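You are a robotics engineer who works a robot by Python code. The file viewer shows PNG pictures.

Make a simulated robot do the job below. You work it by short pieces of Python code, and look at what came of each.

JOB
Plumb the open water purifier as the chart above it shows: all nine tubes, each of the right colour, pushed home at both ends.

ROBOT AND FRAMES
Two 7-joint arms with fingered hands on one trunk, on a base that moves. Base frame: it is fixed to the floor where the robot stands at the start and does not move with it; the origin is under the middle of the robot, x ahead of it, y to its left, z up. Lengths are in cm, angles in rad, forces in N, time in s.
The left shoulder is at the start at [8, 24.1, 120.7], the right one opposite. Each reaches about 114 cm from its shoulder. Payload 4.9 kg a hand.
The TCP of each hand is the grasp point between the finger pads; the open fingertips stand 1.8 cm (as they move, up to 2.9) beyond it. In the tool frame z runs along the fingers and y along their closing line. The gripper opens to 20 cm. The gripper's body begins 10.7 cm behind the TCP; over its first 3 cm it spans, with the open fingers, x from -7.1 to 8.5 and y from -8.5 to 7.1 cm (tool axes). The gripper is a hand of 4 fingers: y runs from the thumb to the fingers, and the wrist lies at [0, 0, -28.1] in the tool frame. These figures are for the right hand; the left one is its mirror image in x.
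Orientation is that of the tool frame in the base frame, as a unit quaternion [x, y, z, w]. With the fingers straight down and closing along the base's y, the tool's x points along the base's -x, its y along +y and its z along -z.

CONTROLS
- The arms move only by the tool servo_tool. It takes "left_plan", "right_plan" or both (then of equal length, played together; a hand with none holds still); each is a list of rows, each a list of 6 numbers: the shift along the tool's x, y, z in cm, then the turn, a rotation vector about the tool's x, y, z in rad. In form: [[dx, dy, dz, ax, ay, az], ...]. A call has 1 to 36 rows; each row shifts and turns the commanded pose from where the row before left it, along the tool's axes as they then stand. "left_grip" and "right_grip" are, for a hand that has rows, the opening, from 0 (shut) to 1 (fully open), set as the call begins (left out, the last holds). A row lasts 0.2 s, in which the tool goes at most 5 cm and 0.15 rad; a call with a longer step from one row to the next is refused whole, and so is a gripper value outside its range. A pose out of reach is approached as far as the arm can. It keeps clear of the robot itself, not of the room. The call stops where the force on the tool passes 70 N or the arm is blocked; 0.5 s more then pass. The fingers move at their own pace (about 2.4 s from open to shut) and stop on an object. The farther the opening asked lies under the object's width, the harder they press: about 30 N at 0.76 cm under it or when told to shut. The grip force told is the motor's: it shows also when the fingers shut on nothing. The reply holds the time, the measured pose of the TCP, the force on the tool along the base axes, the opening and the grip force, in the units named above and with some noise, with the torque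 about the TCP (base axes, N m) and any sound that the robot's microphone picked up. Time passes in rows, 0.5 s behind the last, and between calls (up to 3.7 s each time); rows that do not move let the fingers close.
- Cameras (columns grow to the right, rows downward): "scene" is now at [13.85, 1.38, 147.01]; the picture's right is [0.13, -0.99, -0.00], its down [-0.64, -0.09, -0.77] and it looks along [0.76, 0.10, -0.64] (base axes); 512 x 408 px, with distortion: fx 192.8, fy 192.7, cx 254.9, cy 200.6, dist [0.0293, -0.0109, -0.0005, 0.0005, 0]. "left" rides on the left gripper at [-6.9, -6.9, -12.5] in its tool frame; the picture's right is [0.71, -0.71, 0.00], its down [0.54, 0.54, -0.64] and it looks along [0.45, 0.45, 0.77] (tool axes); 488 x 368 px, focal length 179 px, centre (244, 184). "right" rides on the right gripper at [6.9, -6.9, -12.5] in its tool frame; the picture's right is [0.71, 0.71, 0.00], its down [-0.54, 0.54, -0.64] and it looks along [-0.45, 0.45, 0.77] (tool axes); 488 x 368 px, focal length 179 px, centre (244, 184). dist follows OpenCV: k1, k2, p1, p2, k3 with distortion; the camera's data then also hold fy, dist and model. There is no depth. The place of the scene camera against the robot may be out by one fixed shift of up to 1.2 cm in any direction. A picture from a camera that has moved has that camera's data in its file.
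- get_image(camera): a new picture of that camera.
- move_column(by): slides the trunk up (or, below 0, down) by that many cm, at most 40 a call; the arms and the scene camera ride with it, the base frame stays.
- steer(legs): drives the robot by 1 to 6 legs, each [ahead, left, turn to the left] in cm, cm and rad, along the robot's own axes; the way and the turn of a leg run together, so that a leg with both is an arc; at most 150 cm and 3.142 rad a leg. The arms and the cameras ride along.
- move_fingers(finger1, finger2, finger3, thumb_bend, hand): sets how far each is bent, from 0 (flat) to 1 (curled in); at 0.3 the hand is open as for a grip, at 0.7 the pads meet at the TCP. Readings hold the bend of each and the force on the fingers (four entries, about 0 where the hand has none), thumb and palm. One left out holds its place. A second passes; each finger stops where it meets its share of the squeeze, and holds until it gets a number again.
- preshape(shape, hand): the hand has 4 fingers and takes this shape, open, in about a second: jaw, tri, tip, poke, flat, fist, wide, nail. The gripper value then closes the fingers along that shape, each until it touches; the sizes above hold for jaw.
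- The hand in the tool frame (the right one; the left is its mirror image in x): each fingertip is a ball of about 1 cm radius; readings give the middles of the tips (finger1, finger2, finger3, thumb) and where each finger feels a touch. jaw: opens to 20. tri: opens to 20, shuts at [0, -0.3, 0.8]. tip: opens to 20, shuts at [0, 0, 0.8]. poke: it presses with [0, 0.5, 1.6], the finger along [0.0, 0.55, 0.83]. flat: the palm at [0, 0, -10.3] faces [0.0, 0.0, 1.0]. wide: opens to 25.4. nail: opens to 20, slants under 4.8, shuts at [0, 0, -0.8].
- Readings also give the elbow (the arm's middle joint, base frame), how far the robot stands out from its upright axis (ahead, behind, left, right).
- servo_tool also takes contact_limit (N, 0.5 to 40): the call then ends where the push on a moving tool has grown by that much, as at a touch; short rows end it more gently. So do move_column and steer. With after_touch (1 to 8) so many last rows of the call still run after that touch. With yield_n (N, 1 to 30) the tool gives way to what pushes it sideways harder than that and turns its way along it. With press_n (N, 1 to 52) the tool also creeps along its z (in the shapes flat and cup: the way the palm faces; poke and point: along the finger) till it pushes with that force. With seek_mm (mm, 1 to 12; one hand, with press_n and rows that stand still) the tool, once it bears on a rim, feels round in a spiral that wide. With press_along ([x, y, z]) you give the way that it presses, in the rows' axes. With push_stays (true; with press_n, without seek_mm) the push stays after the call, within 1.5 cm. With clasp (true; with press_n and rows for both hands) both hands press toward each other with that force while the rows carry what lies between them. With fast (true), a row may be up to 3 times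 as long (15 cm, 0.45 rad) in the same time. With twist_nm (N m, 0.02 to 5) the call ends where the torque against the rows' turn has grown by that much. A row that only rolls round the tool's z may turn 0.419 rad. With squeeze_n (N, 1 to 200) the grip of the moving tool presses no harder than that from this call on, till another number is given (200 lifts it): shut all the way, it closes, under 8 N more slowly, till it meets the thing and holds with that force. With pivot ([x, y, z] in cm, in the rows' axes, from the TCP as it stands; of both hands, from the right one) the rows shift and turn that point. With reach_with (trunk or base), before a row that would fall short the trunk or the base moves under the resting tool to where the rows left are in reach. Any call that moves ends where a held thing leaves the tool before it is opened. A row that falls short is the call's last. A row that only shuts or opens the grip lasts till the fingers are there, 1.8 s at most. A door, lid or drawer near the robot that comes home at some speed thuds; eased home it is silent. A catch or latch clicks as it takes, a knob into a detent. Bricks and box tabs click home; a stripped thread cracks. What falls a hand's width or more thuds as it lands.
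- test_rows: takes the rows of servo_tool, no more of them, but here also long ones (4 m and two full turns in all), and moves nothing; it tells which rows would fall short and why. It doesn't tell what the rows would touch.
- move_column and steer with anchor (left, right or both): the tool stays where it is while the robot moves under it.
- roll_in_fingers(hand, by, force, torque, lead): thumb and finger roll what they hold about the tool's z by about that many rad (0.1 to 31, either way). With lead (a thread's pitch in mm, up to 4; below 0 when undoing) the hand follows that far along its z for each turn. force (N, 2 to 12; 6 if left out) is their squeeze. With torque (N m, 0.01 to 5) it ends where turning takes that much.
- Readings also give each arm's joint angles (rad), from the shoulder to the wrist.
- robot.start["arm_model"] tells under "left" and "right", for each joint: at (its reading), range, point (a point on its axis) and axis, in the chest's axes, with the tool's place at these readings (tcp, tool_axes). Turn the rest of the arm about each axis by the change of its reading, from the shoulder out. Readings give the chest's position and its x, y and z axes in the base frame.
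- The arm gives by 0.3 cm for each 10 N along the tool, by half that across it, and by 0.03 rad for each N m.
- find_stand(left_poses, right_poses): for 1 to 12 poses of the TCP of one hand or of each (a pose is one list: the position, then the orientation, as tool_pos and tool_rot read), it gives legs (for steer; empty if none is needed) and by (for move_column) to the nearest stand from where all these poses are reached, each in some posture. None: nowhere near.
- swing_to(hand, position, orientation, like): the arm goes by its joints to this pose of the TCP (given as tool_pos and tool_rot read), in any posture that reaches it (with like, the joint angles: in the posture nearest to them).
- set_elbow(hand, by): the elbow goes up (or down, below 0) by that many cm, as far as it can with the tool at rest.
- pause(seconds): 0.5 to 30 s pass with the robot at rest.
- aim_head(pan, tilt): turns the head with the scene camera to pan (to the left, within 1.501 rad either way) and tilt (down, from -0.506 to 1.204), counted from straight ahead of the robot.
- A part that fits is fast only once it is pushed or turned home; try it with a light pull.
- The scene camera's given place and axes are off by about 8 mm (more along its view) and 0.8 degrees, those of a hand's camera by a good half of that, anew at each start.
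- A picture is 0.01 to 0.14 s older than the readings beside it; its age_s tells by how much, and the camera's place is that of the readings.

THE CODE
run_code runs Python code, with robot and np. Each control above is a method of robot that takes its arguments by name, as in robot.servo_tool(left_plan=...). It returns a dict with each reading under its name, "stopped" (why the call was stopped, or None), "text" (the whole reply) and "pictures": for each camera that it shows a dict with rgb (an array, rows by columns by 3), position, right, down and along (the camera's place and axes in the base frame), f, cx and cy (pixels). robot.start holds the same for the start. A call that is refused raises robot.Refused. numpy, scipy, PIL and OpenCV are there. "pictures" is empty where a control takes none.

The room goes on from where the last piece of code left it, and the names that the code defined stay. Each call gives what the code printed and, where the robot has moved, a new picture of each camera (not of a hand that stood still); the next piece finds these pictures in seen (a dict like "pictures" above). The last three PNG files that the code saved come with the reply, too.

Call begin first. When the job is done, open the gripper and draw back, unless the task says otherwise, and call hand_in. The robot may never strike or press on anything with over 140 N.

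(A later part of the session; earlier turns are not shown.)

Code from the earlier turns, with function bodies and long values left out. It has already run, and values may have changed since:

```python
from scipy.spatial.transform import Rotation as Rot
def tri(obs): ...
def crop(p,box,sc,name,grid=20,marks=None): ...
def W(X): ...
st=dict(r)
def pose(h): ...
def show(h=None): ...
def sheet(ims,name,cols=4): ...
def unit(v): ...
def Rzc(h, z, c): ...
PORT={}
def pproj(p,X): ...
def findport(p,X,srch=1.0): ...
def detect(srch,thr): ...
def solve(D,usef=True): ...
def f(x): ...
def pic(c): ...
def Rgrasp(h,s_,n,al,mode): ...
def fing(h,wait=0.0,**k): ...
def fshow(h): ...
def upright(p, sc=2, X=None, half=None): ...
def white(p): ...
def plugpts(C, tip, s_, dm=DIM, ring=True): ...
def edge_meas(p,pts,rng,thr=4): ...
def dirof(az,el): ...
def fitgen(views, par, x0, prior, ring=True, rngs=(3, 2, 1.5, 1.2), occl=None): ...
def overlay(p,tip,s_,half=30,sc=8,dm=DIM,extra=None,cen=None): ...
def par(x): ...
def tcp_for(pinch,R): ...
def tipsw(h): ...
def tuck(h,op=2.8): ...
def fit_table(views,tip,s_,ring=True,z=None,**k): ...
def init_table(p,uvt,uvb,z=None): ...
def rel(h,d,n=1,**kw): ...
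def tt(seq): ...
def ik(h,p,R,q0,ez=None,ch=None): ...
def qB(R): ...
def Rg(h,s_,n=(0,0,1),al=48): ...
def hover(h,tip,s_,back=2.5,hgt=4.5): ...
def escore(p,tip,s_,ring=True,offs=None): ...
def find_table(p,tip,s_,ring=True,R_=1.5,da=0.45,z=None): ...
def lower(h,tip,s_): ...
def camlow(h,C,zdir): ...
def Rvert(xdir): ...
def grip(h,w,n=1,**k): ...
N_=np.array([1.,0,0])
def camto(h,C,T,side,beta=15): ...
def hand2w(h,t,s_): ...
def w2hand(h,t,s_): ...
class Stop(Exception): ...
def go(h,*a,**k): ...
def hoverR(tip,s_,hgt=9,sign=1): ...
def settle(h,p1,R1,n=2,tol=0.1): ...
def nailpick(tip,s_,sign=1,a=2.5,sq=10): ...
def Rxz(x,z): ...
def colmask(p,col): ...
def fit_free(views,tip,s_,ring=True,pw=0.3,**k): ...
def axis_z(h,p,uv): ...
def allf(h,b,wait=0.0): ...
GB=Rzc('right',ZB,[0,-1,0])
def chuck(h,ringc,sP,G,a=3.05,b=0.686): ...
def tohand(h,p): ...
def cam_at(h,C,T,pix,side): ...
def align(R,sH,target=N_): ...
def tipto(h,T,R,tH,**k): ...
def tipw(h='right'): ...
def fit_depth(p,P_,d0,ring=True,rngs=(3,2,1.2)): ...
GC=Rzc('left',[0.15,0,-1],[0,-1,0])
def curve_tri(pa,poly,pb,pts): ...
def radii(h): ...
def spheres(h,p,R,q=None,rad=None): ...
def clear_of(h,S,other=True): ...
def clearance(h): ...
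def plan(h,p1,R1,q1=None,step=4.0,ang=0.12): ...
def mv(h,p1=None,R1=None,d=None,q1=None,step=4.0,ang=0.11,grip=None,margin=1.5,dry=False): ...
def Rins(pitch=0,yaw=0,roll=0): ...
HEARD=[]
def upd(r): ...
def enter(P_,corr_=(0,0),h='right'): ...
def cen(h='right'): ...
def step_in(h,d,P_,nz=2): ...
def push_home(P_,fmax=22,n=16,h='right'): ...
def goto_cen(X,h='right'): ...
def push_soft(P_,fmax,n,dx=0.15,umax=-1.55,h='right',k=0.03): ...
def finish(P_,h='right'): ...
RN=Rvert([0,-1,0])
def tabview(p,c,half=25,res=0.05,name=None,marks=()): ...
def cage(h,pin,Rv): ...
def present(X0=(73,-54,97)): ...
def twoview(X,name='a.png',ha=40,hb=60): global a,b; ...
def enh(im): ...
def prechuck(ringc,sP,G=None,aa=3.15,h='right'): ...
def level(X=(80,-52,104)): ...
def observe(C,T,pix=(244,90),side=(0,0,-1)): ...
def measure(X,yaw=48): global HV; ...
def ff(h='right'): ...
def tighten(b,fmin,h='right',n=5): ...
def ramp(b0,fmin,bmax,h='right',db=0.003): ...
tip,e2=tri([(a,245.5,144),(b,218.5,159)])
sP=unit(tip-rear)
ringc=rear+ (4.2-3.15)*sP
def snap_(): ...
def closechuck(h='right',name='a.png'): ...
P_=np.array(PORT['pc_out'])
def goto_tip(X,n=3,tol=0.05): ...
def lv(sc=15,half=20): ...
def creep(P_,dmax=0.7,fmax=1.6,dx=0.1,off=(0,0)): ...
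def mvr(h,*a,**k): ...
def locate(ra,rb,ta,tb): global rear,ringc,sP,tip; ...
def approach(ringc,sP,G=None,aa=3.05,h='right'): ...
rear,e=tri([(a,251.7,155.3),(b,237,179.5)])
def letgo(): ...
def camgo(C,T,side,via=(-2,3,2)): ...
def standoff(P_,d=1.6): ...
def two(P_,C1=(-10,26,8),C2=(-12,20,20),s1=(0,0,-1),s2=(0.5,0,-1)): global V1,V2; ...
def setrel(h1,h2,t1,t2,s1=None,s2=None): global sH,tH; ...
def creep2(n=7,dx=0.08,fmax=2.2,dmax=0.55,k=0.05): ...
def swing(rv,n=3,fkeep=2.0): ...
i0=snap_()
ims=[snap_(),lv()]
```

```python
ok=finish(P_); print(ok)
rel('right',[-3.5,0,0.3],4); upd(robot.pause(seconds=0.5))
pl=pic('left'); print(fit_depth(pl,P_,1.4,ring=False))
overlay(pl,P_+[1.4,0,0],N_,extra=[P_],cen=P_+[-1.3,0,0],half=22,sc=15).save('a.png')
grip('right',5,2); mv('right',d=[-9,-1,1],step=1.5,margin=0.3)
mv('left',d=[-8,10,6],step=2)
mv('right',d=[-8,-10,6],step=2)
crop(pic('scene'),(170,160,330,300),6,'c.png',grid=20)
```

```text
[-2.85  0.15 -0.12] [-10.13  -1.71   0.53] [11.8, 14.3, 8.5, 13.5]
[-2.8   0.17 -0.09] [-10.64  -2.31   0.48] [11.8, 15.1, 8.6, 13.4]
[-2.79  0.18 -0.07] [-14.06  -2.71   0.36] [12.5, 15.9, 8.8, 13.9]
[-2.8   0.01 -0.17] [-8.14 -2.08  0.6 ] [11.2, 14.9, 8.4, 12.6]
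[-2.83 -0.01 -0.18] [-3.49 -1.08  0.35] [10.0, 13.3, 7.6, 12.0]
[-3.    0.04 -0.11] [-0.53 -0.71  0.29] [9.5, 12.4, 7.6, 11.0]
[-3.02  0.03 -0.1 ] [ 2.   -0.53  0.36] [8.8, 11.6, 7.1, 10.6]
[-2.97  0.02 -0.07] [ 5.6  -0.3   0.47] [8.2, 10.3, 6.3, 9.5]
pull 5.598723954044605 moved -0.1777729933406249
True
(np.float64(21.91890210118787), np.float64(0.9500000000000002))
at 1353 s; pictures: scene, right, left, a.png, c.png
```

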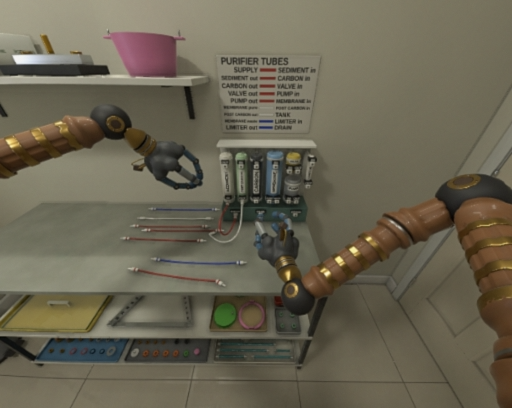

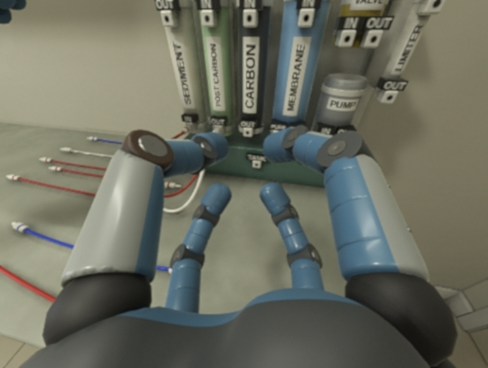

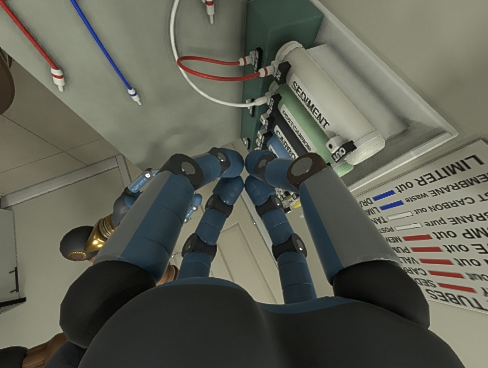

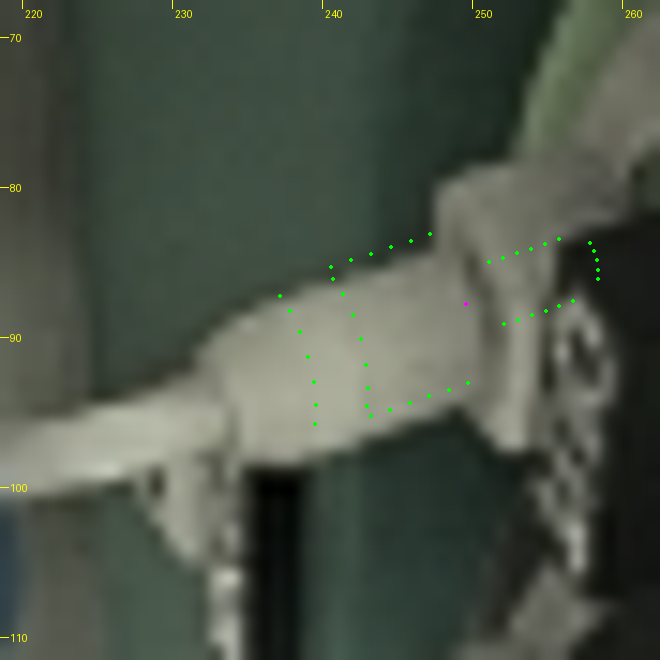

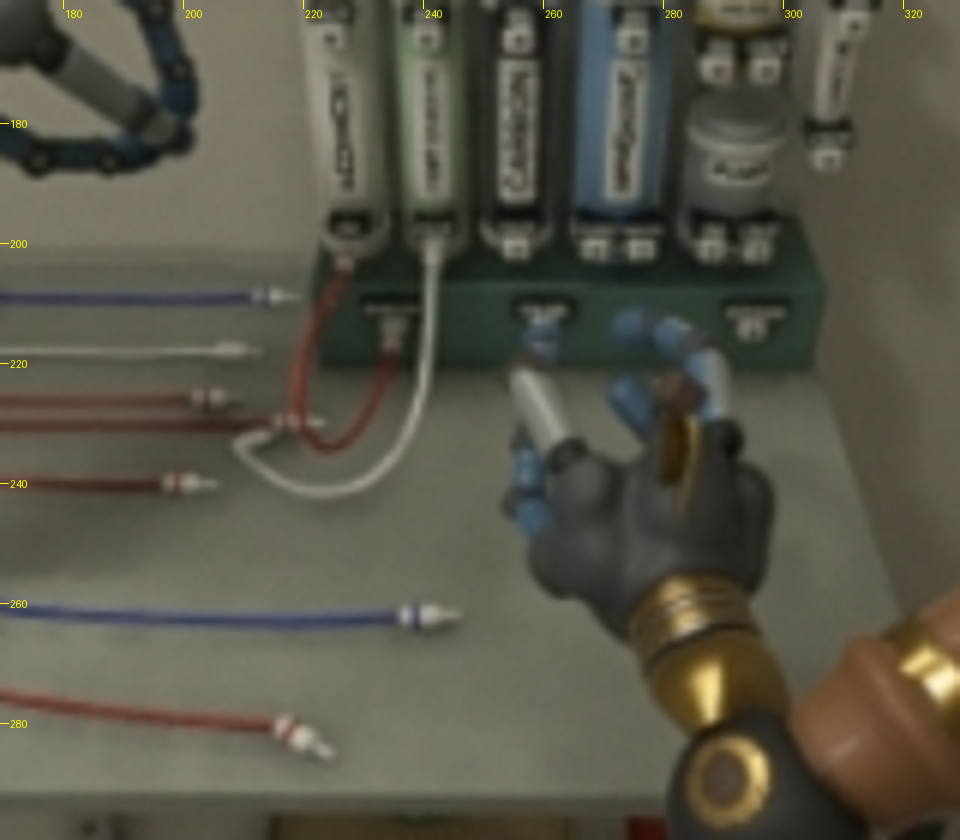

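```python
mv('left',[78,-36,106],RN,step=3); upd(robot.pause(seconds=0.5))
a=pic('left'); b=pic('right')
tabview(a,[84,-40],half=20,res=0.04,name='a.png'); crop(a,(100,0,488,220),3,'b.png',grid=20); crop(b,(60,80,300,260),4,'c.png',grid=20)
```

```text
at 1355 s; pictures: scene, left, a.png, b.png, c.png
```

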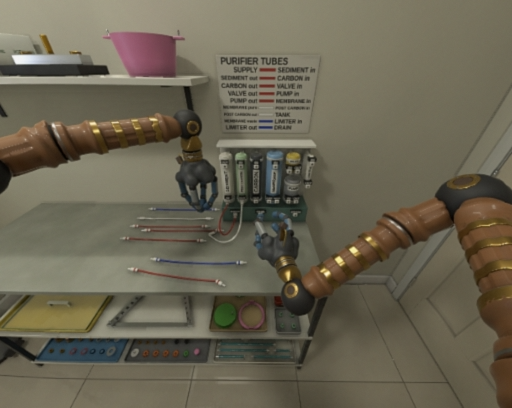

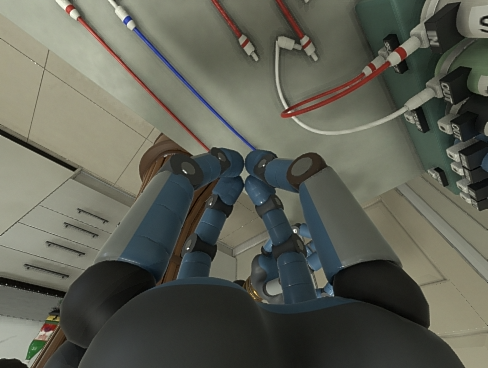

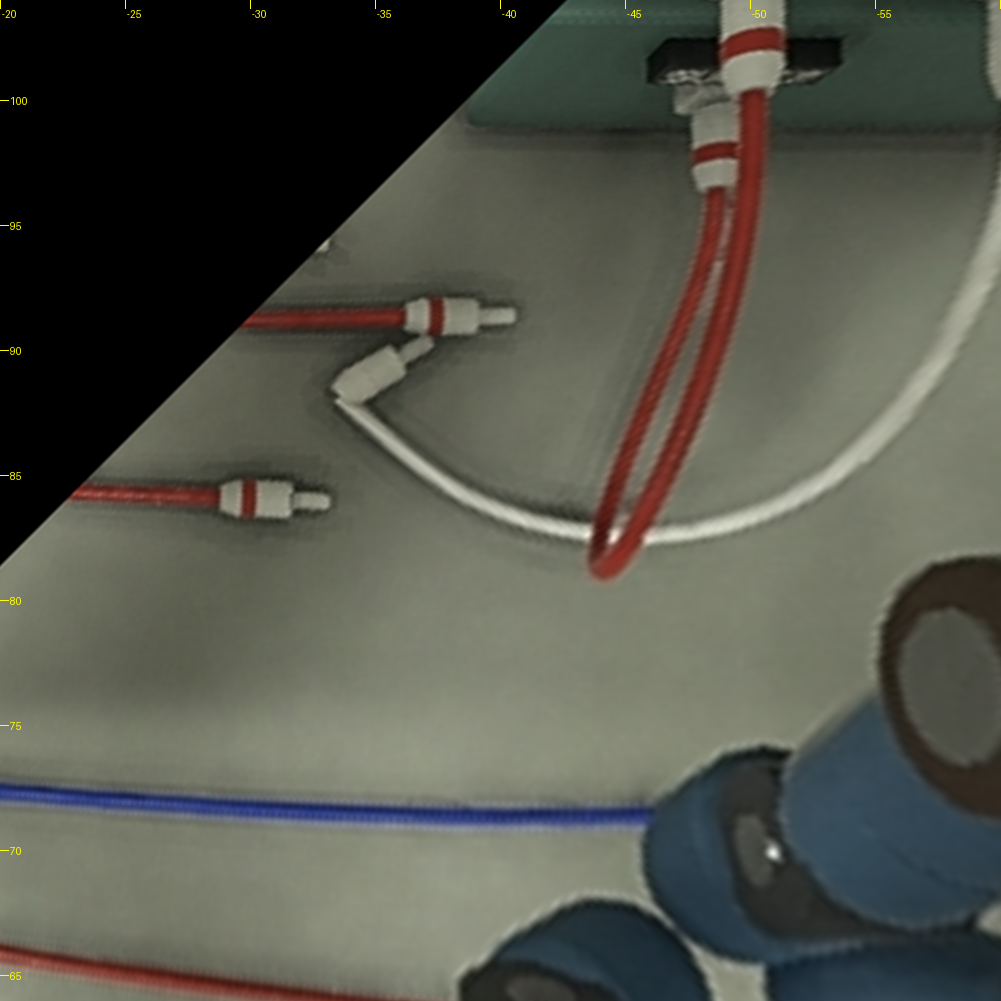

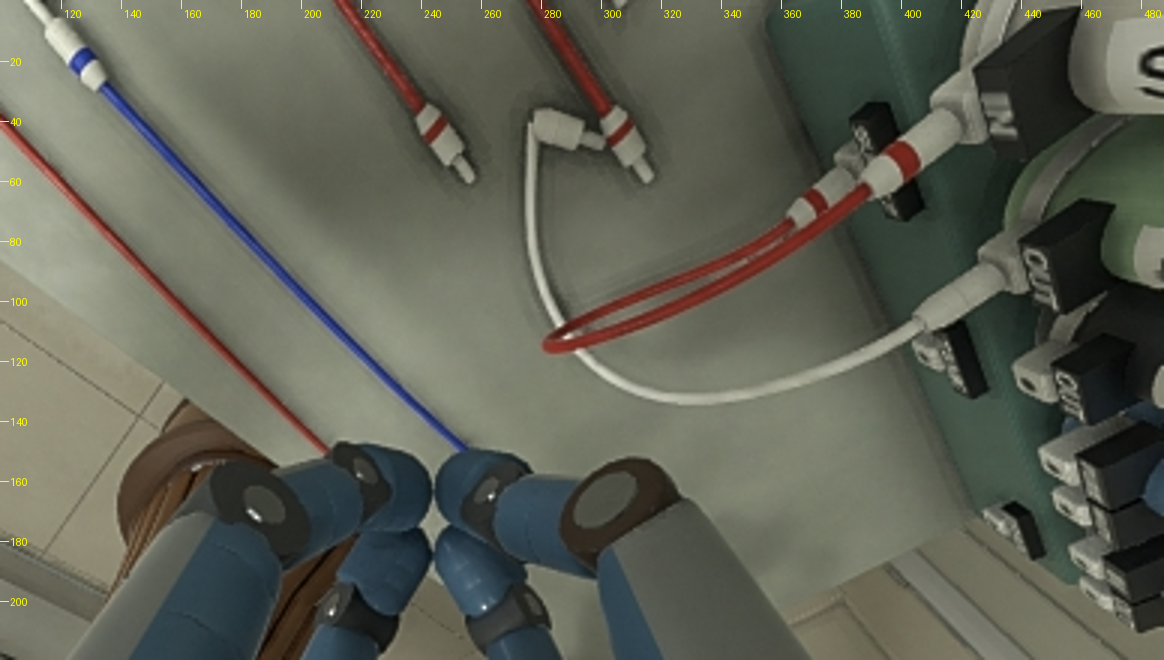

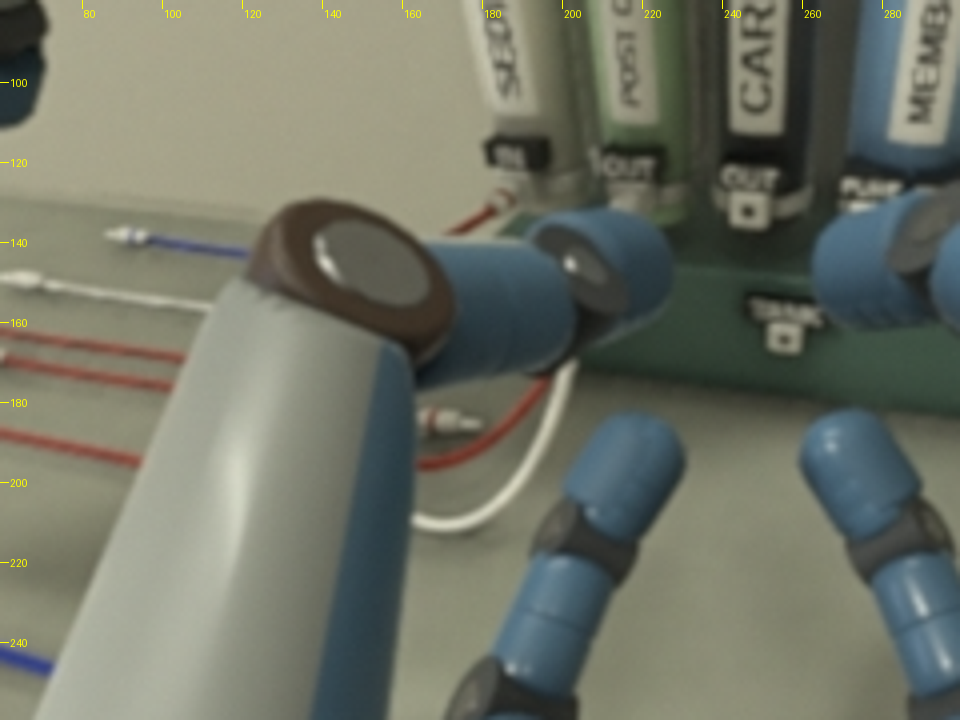

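```python
a1=a
mv('right',[66,-72,102],GB,step=3)
mv('left',[70,-50,103],Rot.from_rotvec([0,np.radians(-15),0]).as_matrix()@RN,step=3); upd(robot.pause(seconds=0.5))
a2=pic('left'); crop(a2,(140,0,440,200),4,'b.png',grid=20)
```

```text
at 1364 s; pictures: scene, right, left, b.png
```

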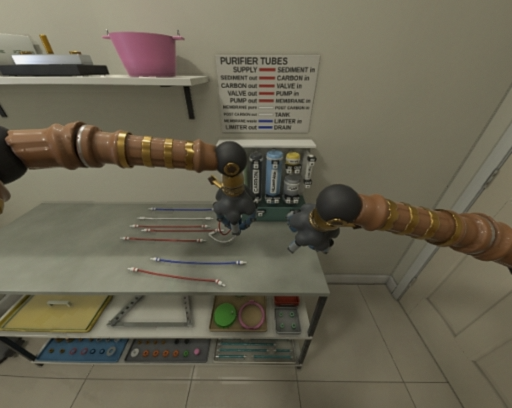

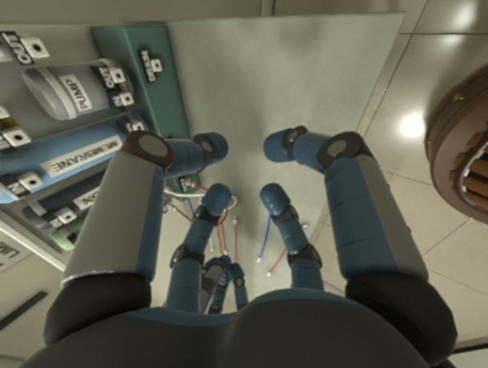

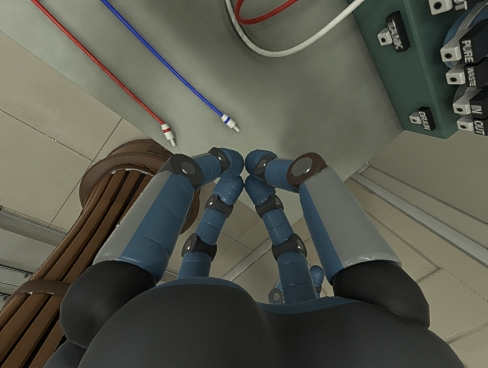

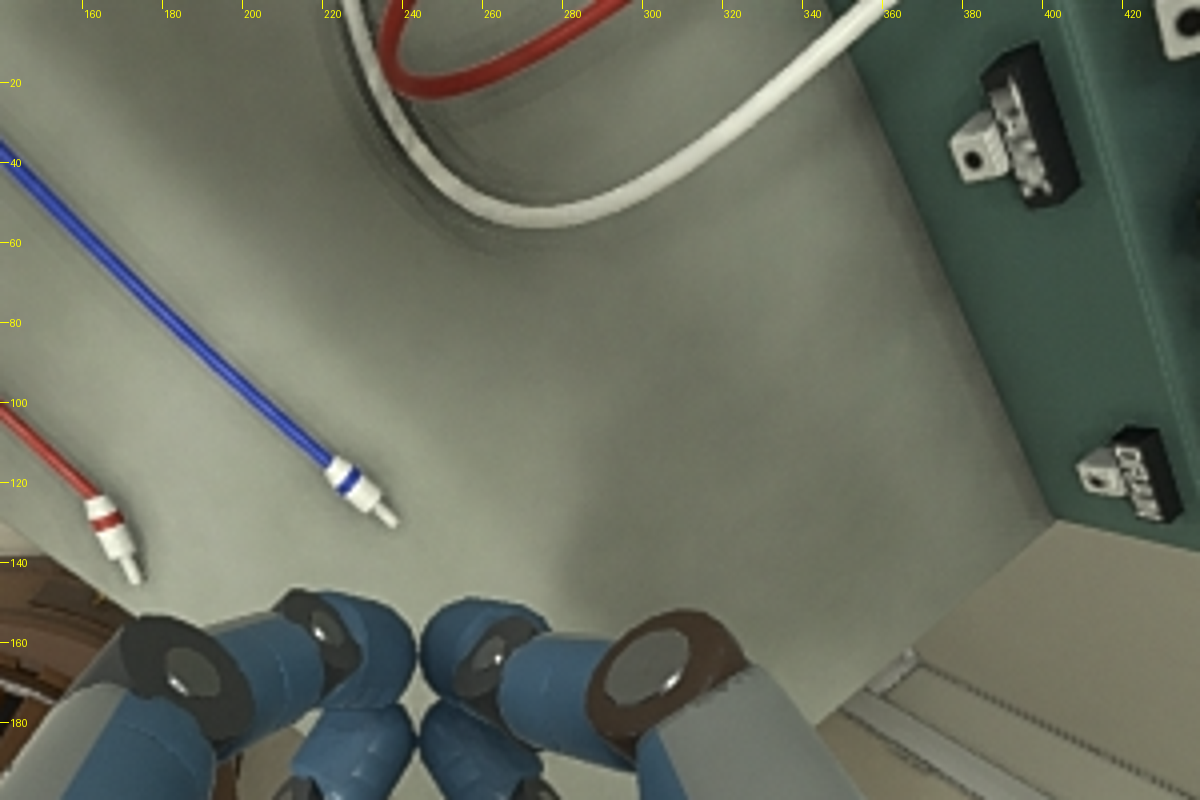

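```python
poly=[(403,108),(385,117),(365,126),(345,131),(328,132.5),(312,129.5),(298,121),(286,106),(278,88),(276,65),(277,42)]
C=curve_tri(a1,poly,a2,[(358,3),(340,18),(320,33),(300,46),(280,53),(262,51),(248,42),(238,28),(228,5)]); print(C)
polyr=[(388,65),(360,82),(330,100),(305,111),(285,115),(283,112),(295,104),(320,92),(345,82),(363,73)]
print(curve_tri(a1,polyr,a2,[(290,2),(265,16),(245,21),(237,14),(239,2)]))
print(pose('left'),GC)
```

```text
[[ 91.49 -49.72  92.65]
 [ 89.69 -49.53  91.98]
 [ 87.73 -49.23  90.77]
 [ 85.88 -48.86  88.95]
 [ 84.18 -47.88  86.55]
 [ 83.15 -46.12  84.17]
 [ 82.95 -43.88  81.65]
 [ 83.24 -41.58  80.94]
 [ 84.12 -38.73  80.78]]
[[ 88.17 -44.6   87.54]
 [ 84.9  -43.37  87.55]
 [ 83.24 -41.87  85.63]
 [ 82.31 -40.8   87.9 ]
 [ 82.49 -40.4   90.24]]
(array([ 70.17, -50.01, 102.73]), array([[ 0.  , -0.96,  0.26],
       [-1.  , -0.  ,  0.  ],
       [-0.  , -0.26, -0.96]])) [[-0.7   0.7   0.15]
 [ 0.71  0.71  0.  ]
 [-0.1   0.1  -0.99]]
at 1364 s; pictures: none, as the robot has not moved
```

```python
mv('left',[78,-49.5,104],GC,step=3)
grip('left',5.2,4,squeeze_n=30)
mv('left',[88,-49.5,97],GC,step=2,margin=0.8); upd(robot.pause(seconds=0.5))
crop(pic('left'),(120,40,370,260),3.5,'a.png',grid=20,marks=pproj(pic('left'),np.array([87.7,-49.2,90.8])))
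show('left')
```

```text
left p [ 87.94 -49.59  96.91] x [-0.7   0.71 -0.1 ] y [0.7  0.71 0.1 ] z [ 0.15 -0.   -0.99] F [-0.77 -0.88 -0.1 ] w 5.07 ff 0.1 
   q [ 0.37  1.7  -1.64  1.31 -1.55  1.45 -1.42] elbow [ 55.02 -18.9  125.51]
t 1374.0 base [  4.45 -55.33] 0.003 chest z 120.03
at 1374 s; pictures: scene, left, a.png
```

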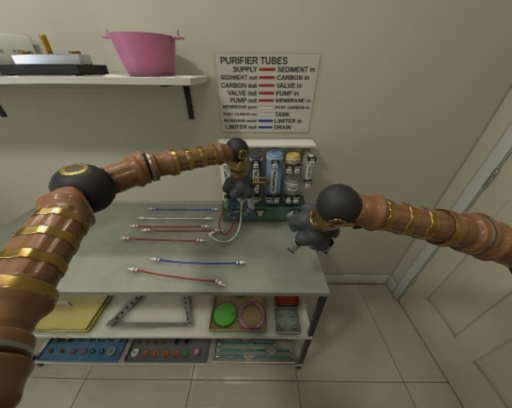

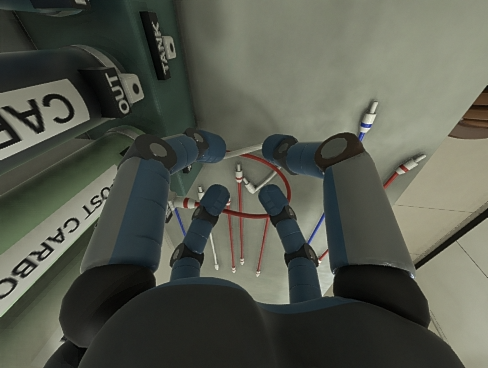

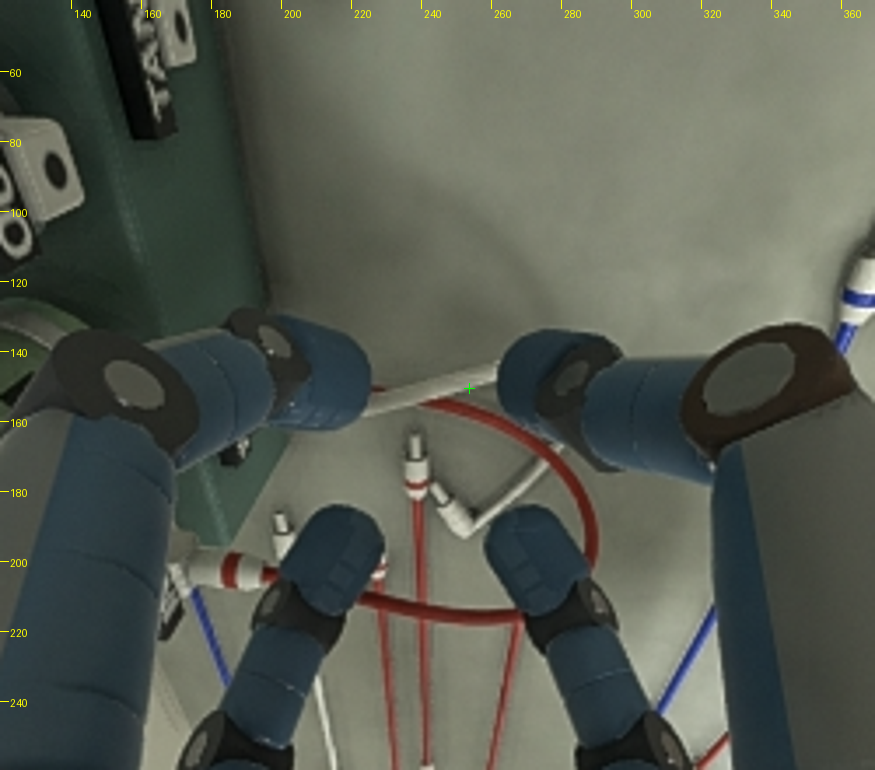

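```python
go('left',[88.3,-49.4,89],GC,step=1.2,contact_limit=6); show('left')
grip('left',0.9,5); allf('left',0.697,0.5); fshow('left')
i0=crop(pic('left'),(120,40,370,260),2.5,None,grid=20)
mvr('left',[84,-51,90.5],GC,step=1); mvr('left',[80,-54,92],GC,step=1); upd(robot.pause(seconds=0.5)); show('left')
i1=crop(pic('left'),(120,40,370,260),2.5,None,grid=20); sheet([i0,i1],'a.png',2)
crop(pic('scene'),(170,160,330,300),6,'c.png',grid=20)
```

```text
left p [ 88.46 -49.53  89.11] x [-0.7   0.71 -0.1 ] y [0.7  0.71 0.1 ] z [ 0.15  0.   -0.99] F [ 0.43 -0.27  0.1 ] w 5.07 ff 0.0 
   q [ 0.36  1.62 -1.7   1.3  -1.61  1.37 -1.41] elbow [ 55.38 -19.25 121.79]
t 1377.5 base [  4.45 -55.33] 0.003 chest z 120.03
[0.68, 0.69, 0.68, 0.69] [[-1.28, 0.0, 0.87], [0.0, 1.27, 0.91], [1.31, -0.01, 0.86], [0.03, -1.28, 0.74]] [0.0, 0.0, 0.1, 0.0, 0.1, 0.0] 0.32 {}
left p [ 80.01 -53.85  92.  ] x [-0.7   0.71 -0.1 ] y [0.7  0.71 0.1 ] z [ 0.14  0.   -0.99] F [-0.19  0.61  0.1 ] w 0.36 ff 0.1 
   q [ 0.39  1.67 -1.68  1.56 -1.6   1.41 -1.18] elbow [ 55.3  -17.78 123.99]
t 1384.7 base [  4.45 -55.33] 0.003 chest z 120.03
at 1385 s; pictures: scene, left, a.png, c.png
```

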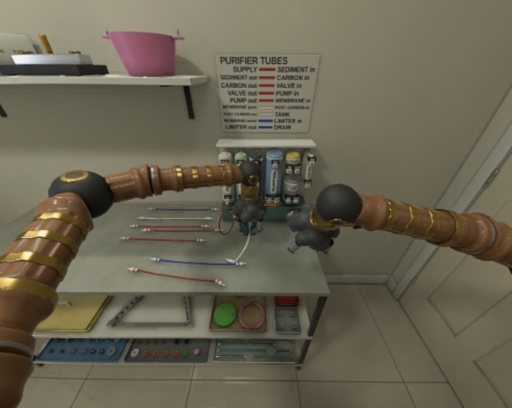

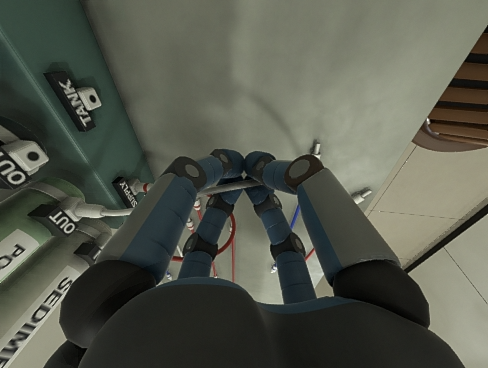

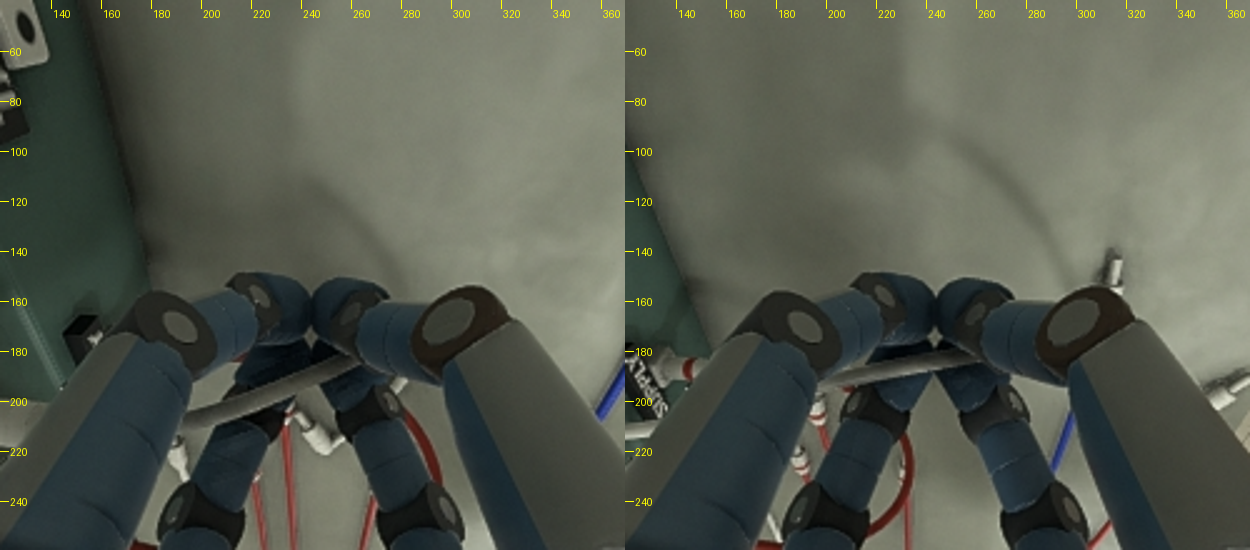

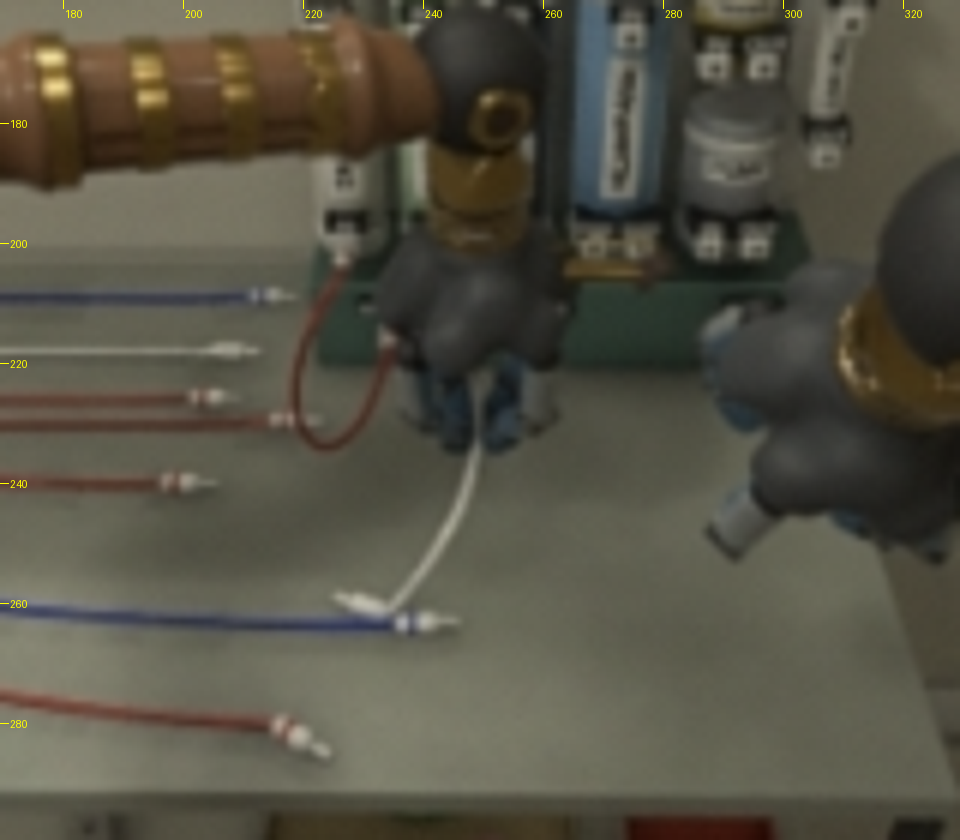

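```python
mvr('left',[81,-54,103],GC,step=1.2); upd(robot.pause(seconds=1.5)); show('left')
mv('right',[60,-60,92],GB,grip=12); upd(robot.pause(seconds=1))
twoview([72,-53,88],ha=50,hb=50)
crop(pic('scene'),(170,160,330,300),6,'c.png',grid=20)
```

```text
left p [ 80.99 -54.14 102.79] x [-0.7   0.71 -0.1 ] y [0.7 0.7 0.1] z [ 0.15 -0.   -0.99] F [ 1.71 -0.02 -1.2 ] w 0.34 ff 0.0 
   q [ 0.38  1.79 -1.58  1.5  -1.49  1.51 -1.24] elbow [ 54.5  -18.47 130.02]
t 1390.6 base [  4.45 -55.33] 0.003 chest z 120.03
at 1393 s; pictures: scene, right, left, a.png, c.png
```

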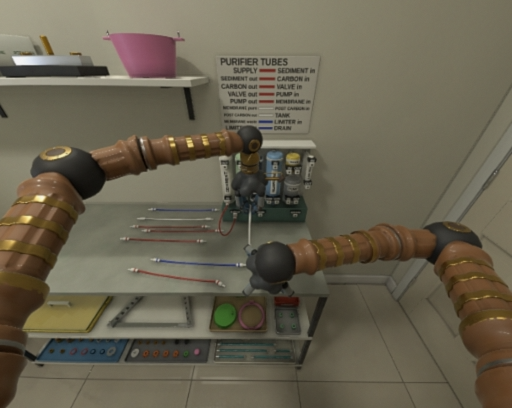

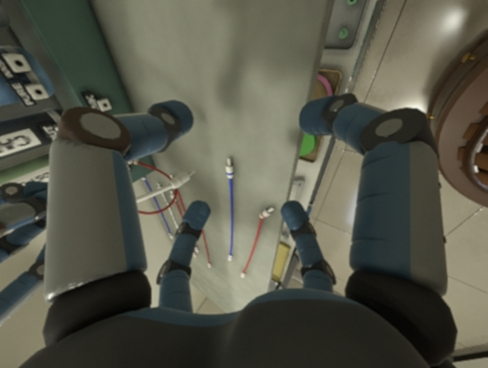

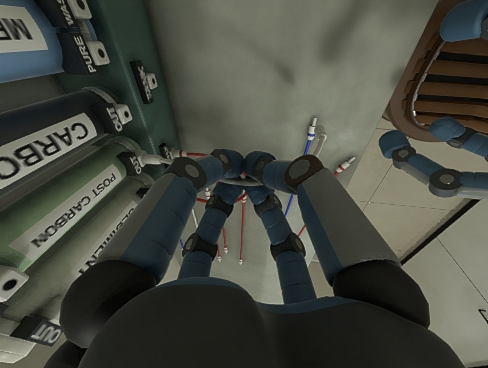

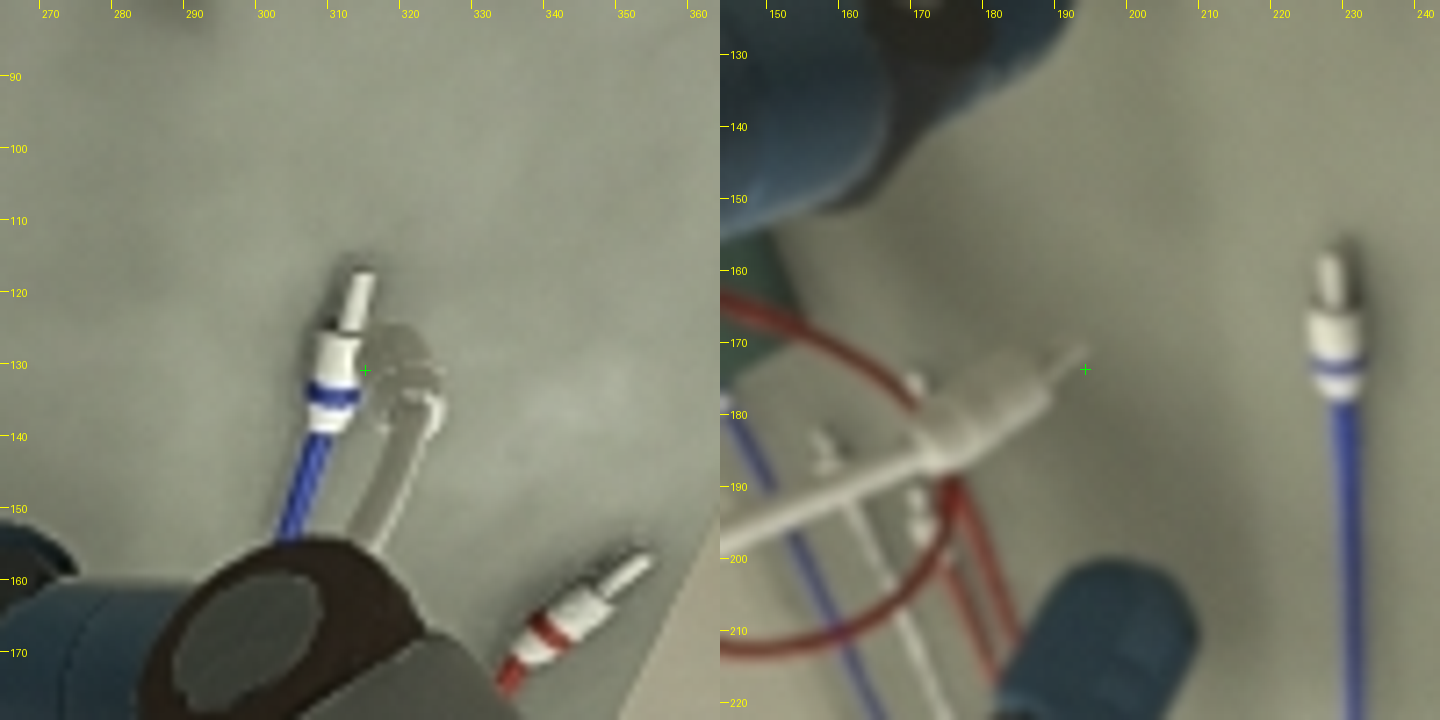

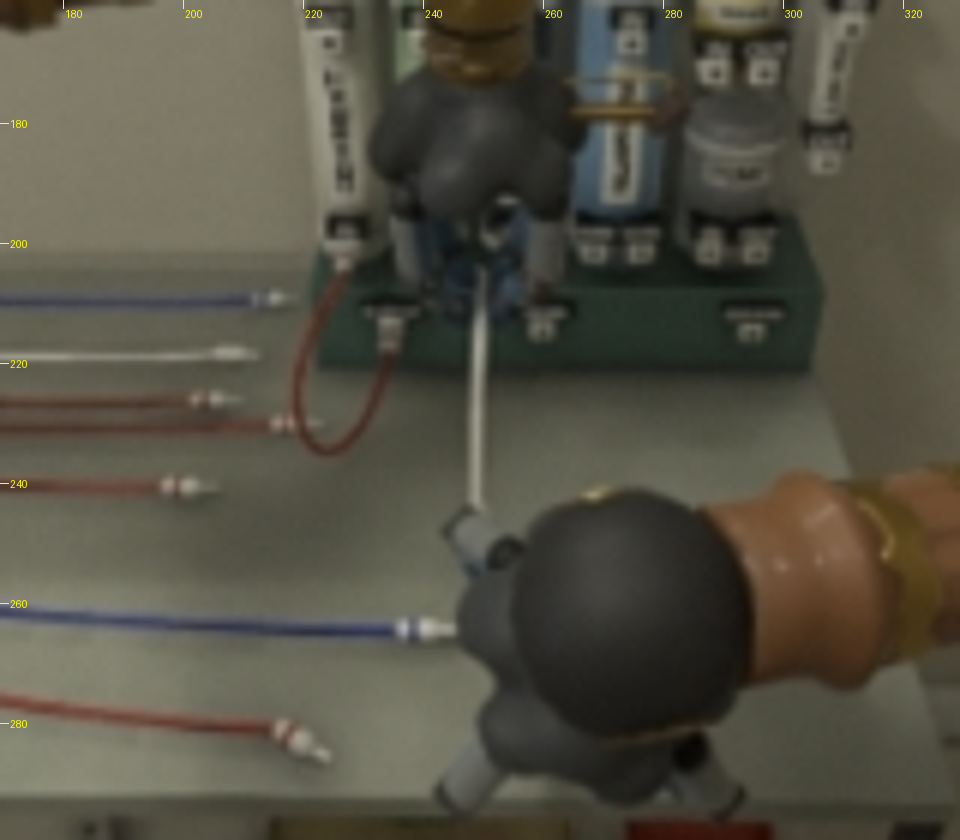

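```python
locate((321.5,137.5),(172.5,186),(316.5,126),(194.5,171))
if sP[2]<-0.9 and abs(np.linalg.norm(rear-tip)-4.1)<0.5: approach(ringc,sP,aa=3.1)
```

```text
[ 71.94 -53.71  92.08] [array([0.3, 1. ]), array([-0.1, -1. ])] [ 71.92 -53.63  87.88] [array([0.2, 0.7]), array([-0.1, -0.7])] 4.1951840169411865
[-0.01  0.02 -1.  ] [ 71.94 -53.69  91.03]
[ 71.95 -53.67  91.01]
at 1399 s; pictures: scene, right, b.png, a.png
```

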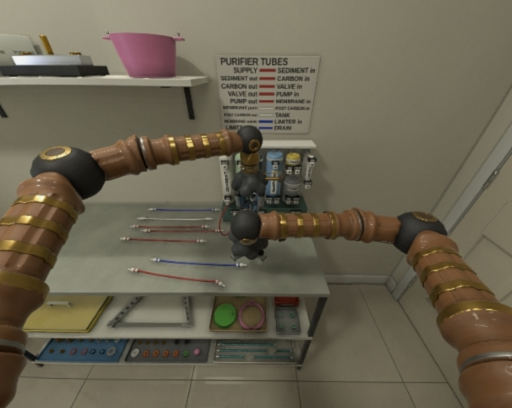

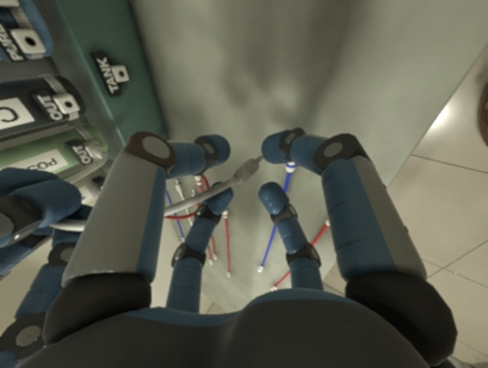

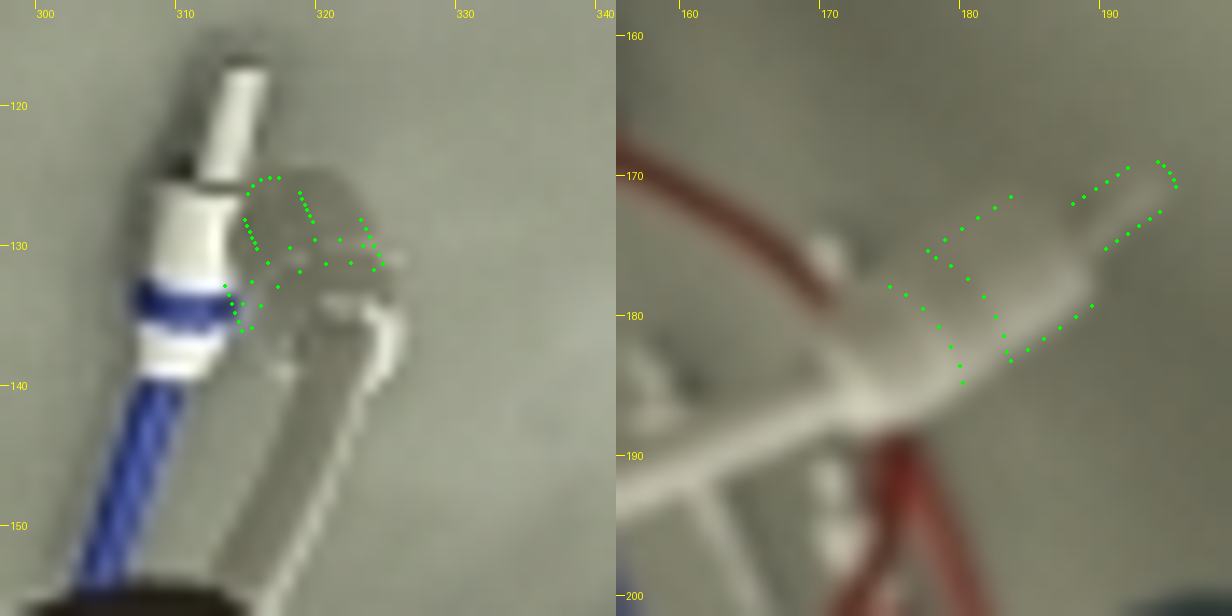

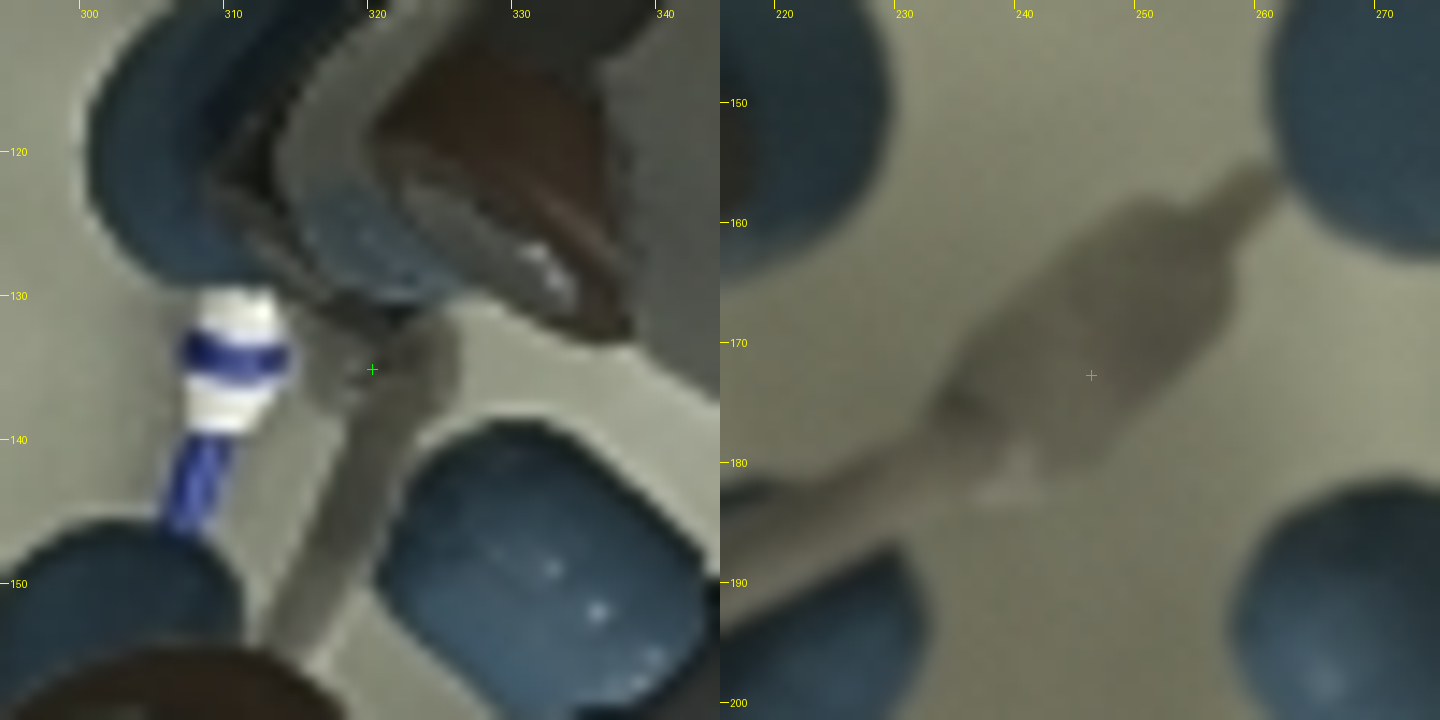

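```python
rear,e=tri([(a,321.7,137),(b,237,178.7)]); X=rear+1.12*sP; print(rear,e,X-cen())
def chuck(X,b1=0.683):
    if np.linalg.norm(X-cen())>0.1: goto_cen(X)
    allf('right',0.655,0.6); ims=[snap_()]
    allf('right',0.67,0.5); ims.append(snap_())
    allf('right',b1,0.5); print(ff(),radii('right'),st.get('right_touch')); ims.append(snap_())
    upd(robot.pause(seconds=2)); print(ff(),radii('right'),st.get('right_touch')); ims.append(snap_())
    sheet(ims,'a.png',4)
chuck(X)
```

```text
[ 72.06 -53.95  92.37] [array([0.2, 0.6]), array([-0.1, -0.9])] [ 0.11 -0.26  0.24]
[3.5 3.2 3.6 4.2] [1.52 1.37 1.5  1.58] [[0.68, -0.17, 0.9], [0.11, 0.75, 0.93], [-0.66, -0.03, 0.83], [0.02, -0.71, 0.69]]
[3.4 3.2 3.5 4.2] [1.52 1.37 1.5  1.58] [[0.71, -0.11, 0.98], [0.14, 0.72, 0.9], [-0.69, 0.02, 0.77], [0.02, -0.72, 0.66]]
at 1407 s; pictures: scene, right, a.png
```

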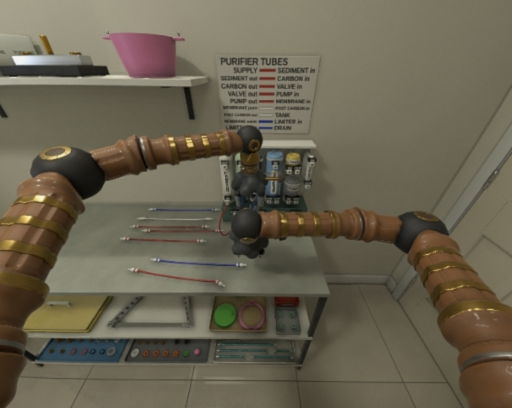

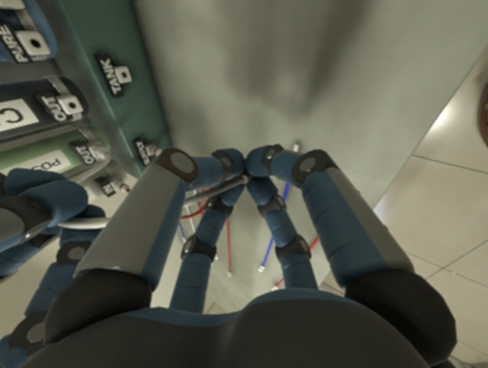

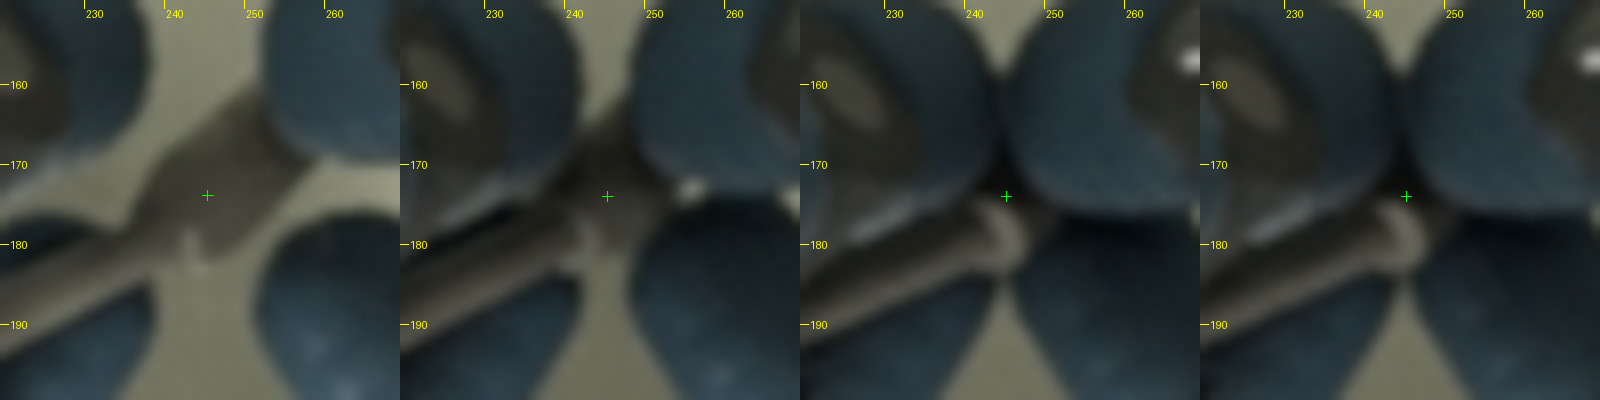

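```python
grip('left',6,4); mvr('left',d=[0,0,7],step=1.5); mvr('left',[76,-34,112],RN,step=3); grip('left',1.0,4)
P_=np.array(PORT['tank']); tH=np.array([0.3,0.35,4.0]); sH=unit(tH-[0,0,0.85]); GA_=Rins(9,0,0)
mvr('right',[77,-58,93],Rzc('right',[1,0.2,-0.6],[0,-1,1]),step=2); print(ff())
mvr('right',[82,-59,91],GA_,step=2); print(ff())
mv('right',P_+[-1.6,0,0]-GA_@tH,GA_,dry=True)
for C,s in (((-10,26,8),(0,0,-1)),((-12,20,20),(0.5,0,-1)),((-10,24,12),(0,0,-1)),((-11,12,25),(0.7,0,-1))):
    pL,RL=cam_at('left',P_+C,P_+[-1,0,0],(244,90),s); print(C,pL,{k:round(float(v),1) for k,v in clear_of('left',spheres('left',pL,RL)).items()})
crop(pic('scene'),(170,160,330,300),6,'c.png',grid=20)
```

```text
[3.6 3.1 3.4 4.1]
[3.5 3.2 3.3 4.1]
[ 0.26  1.67 -2.44  1.71 -0.16 -1.27 -1.46] {'table': np.float64(1.5), 'shelf': np.float64(45.7), 'pur': np.float64(3.2), 'wall': np.float64(20.5), 'hand': np.float64(22.3)} None
(-10, 26, 8) [ 92.93 -47.51  96.41] {'table': 12.0, 'shelf': 25.8, 'pur': 0.1, 'wall': 17.4, 'hand': 11.2}
(-12, 20, 20) [ 89.18 -53.3  100.55] {'table': 17.9, 'shelf': 18.6, 'pur': 4.5, 'wall': 21.8, 'hand': 6.6}
(-10, 24, 12) [ 93.38 -49.58  97.97] {'table': 15.5, 'shelf': 20.7, 'pur': -0.6, 'wall': 16.7, 'hand': 10.6}
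(-11, 12, 25) [ 87.59 -57.98  99.67] {'table': 17.2, 'shelf': 22.2, 'pur': 5.5, 'wall': 22.8, 'hand': 3.9}
at 1424 s; pictures: scene, right, left, c.png
```

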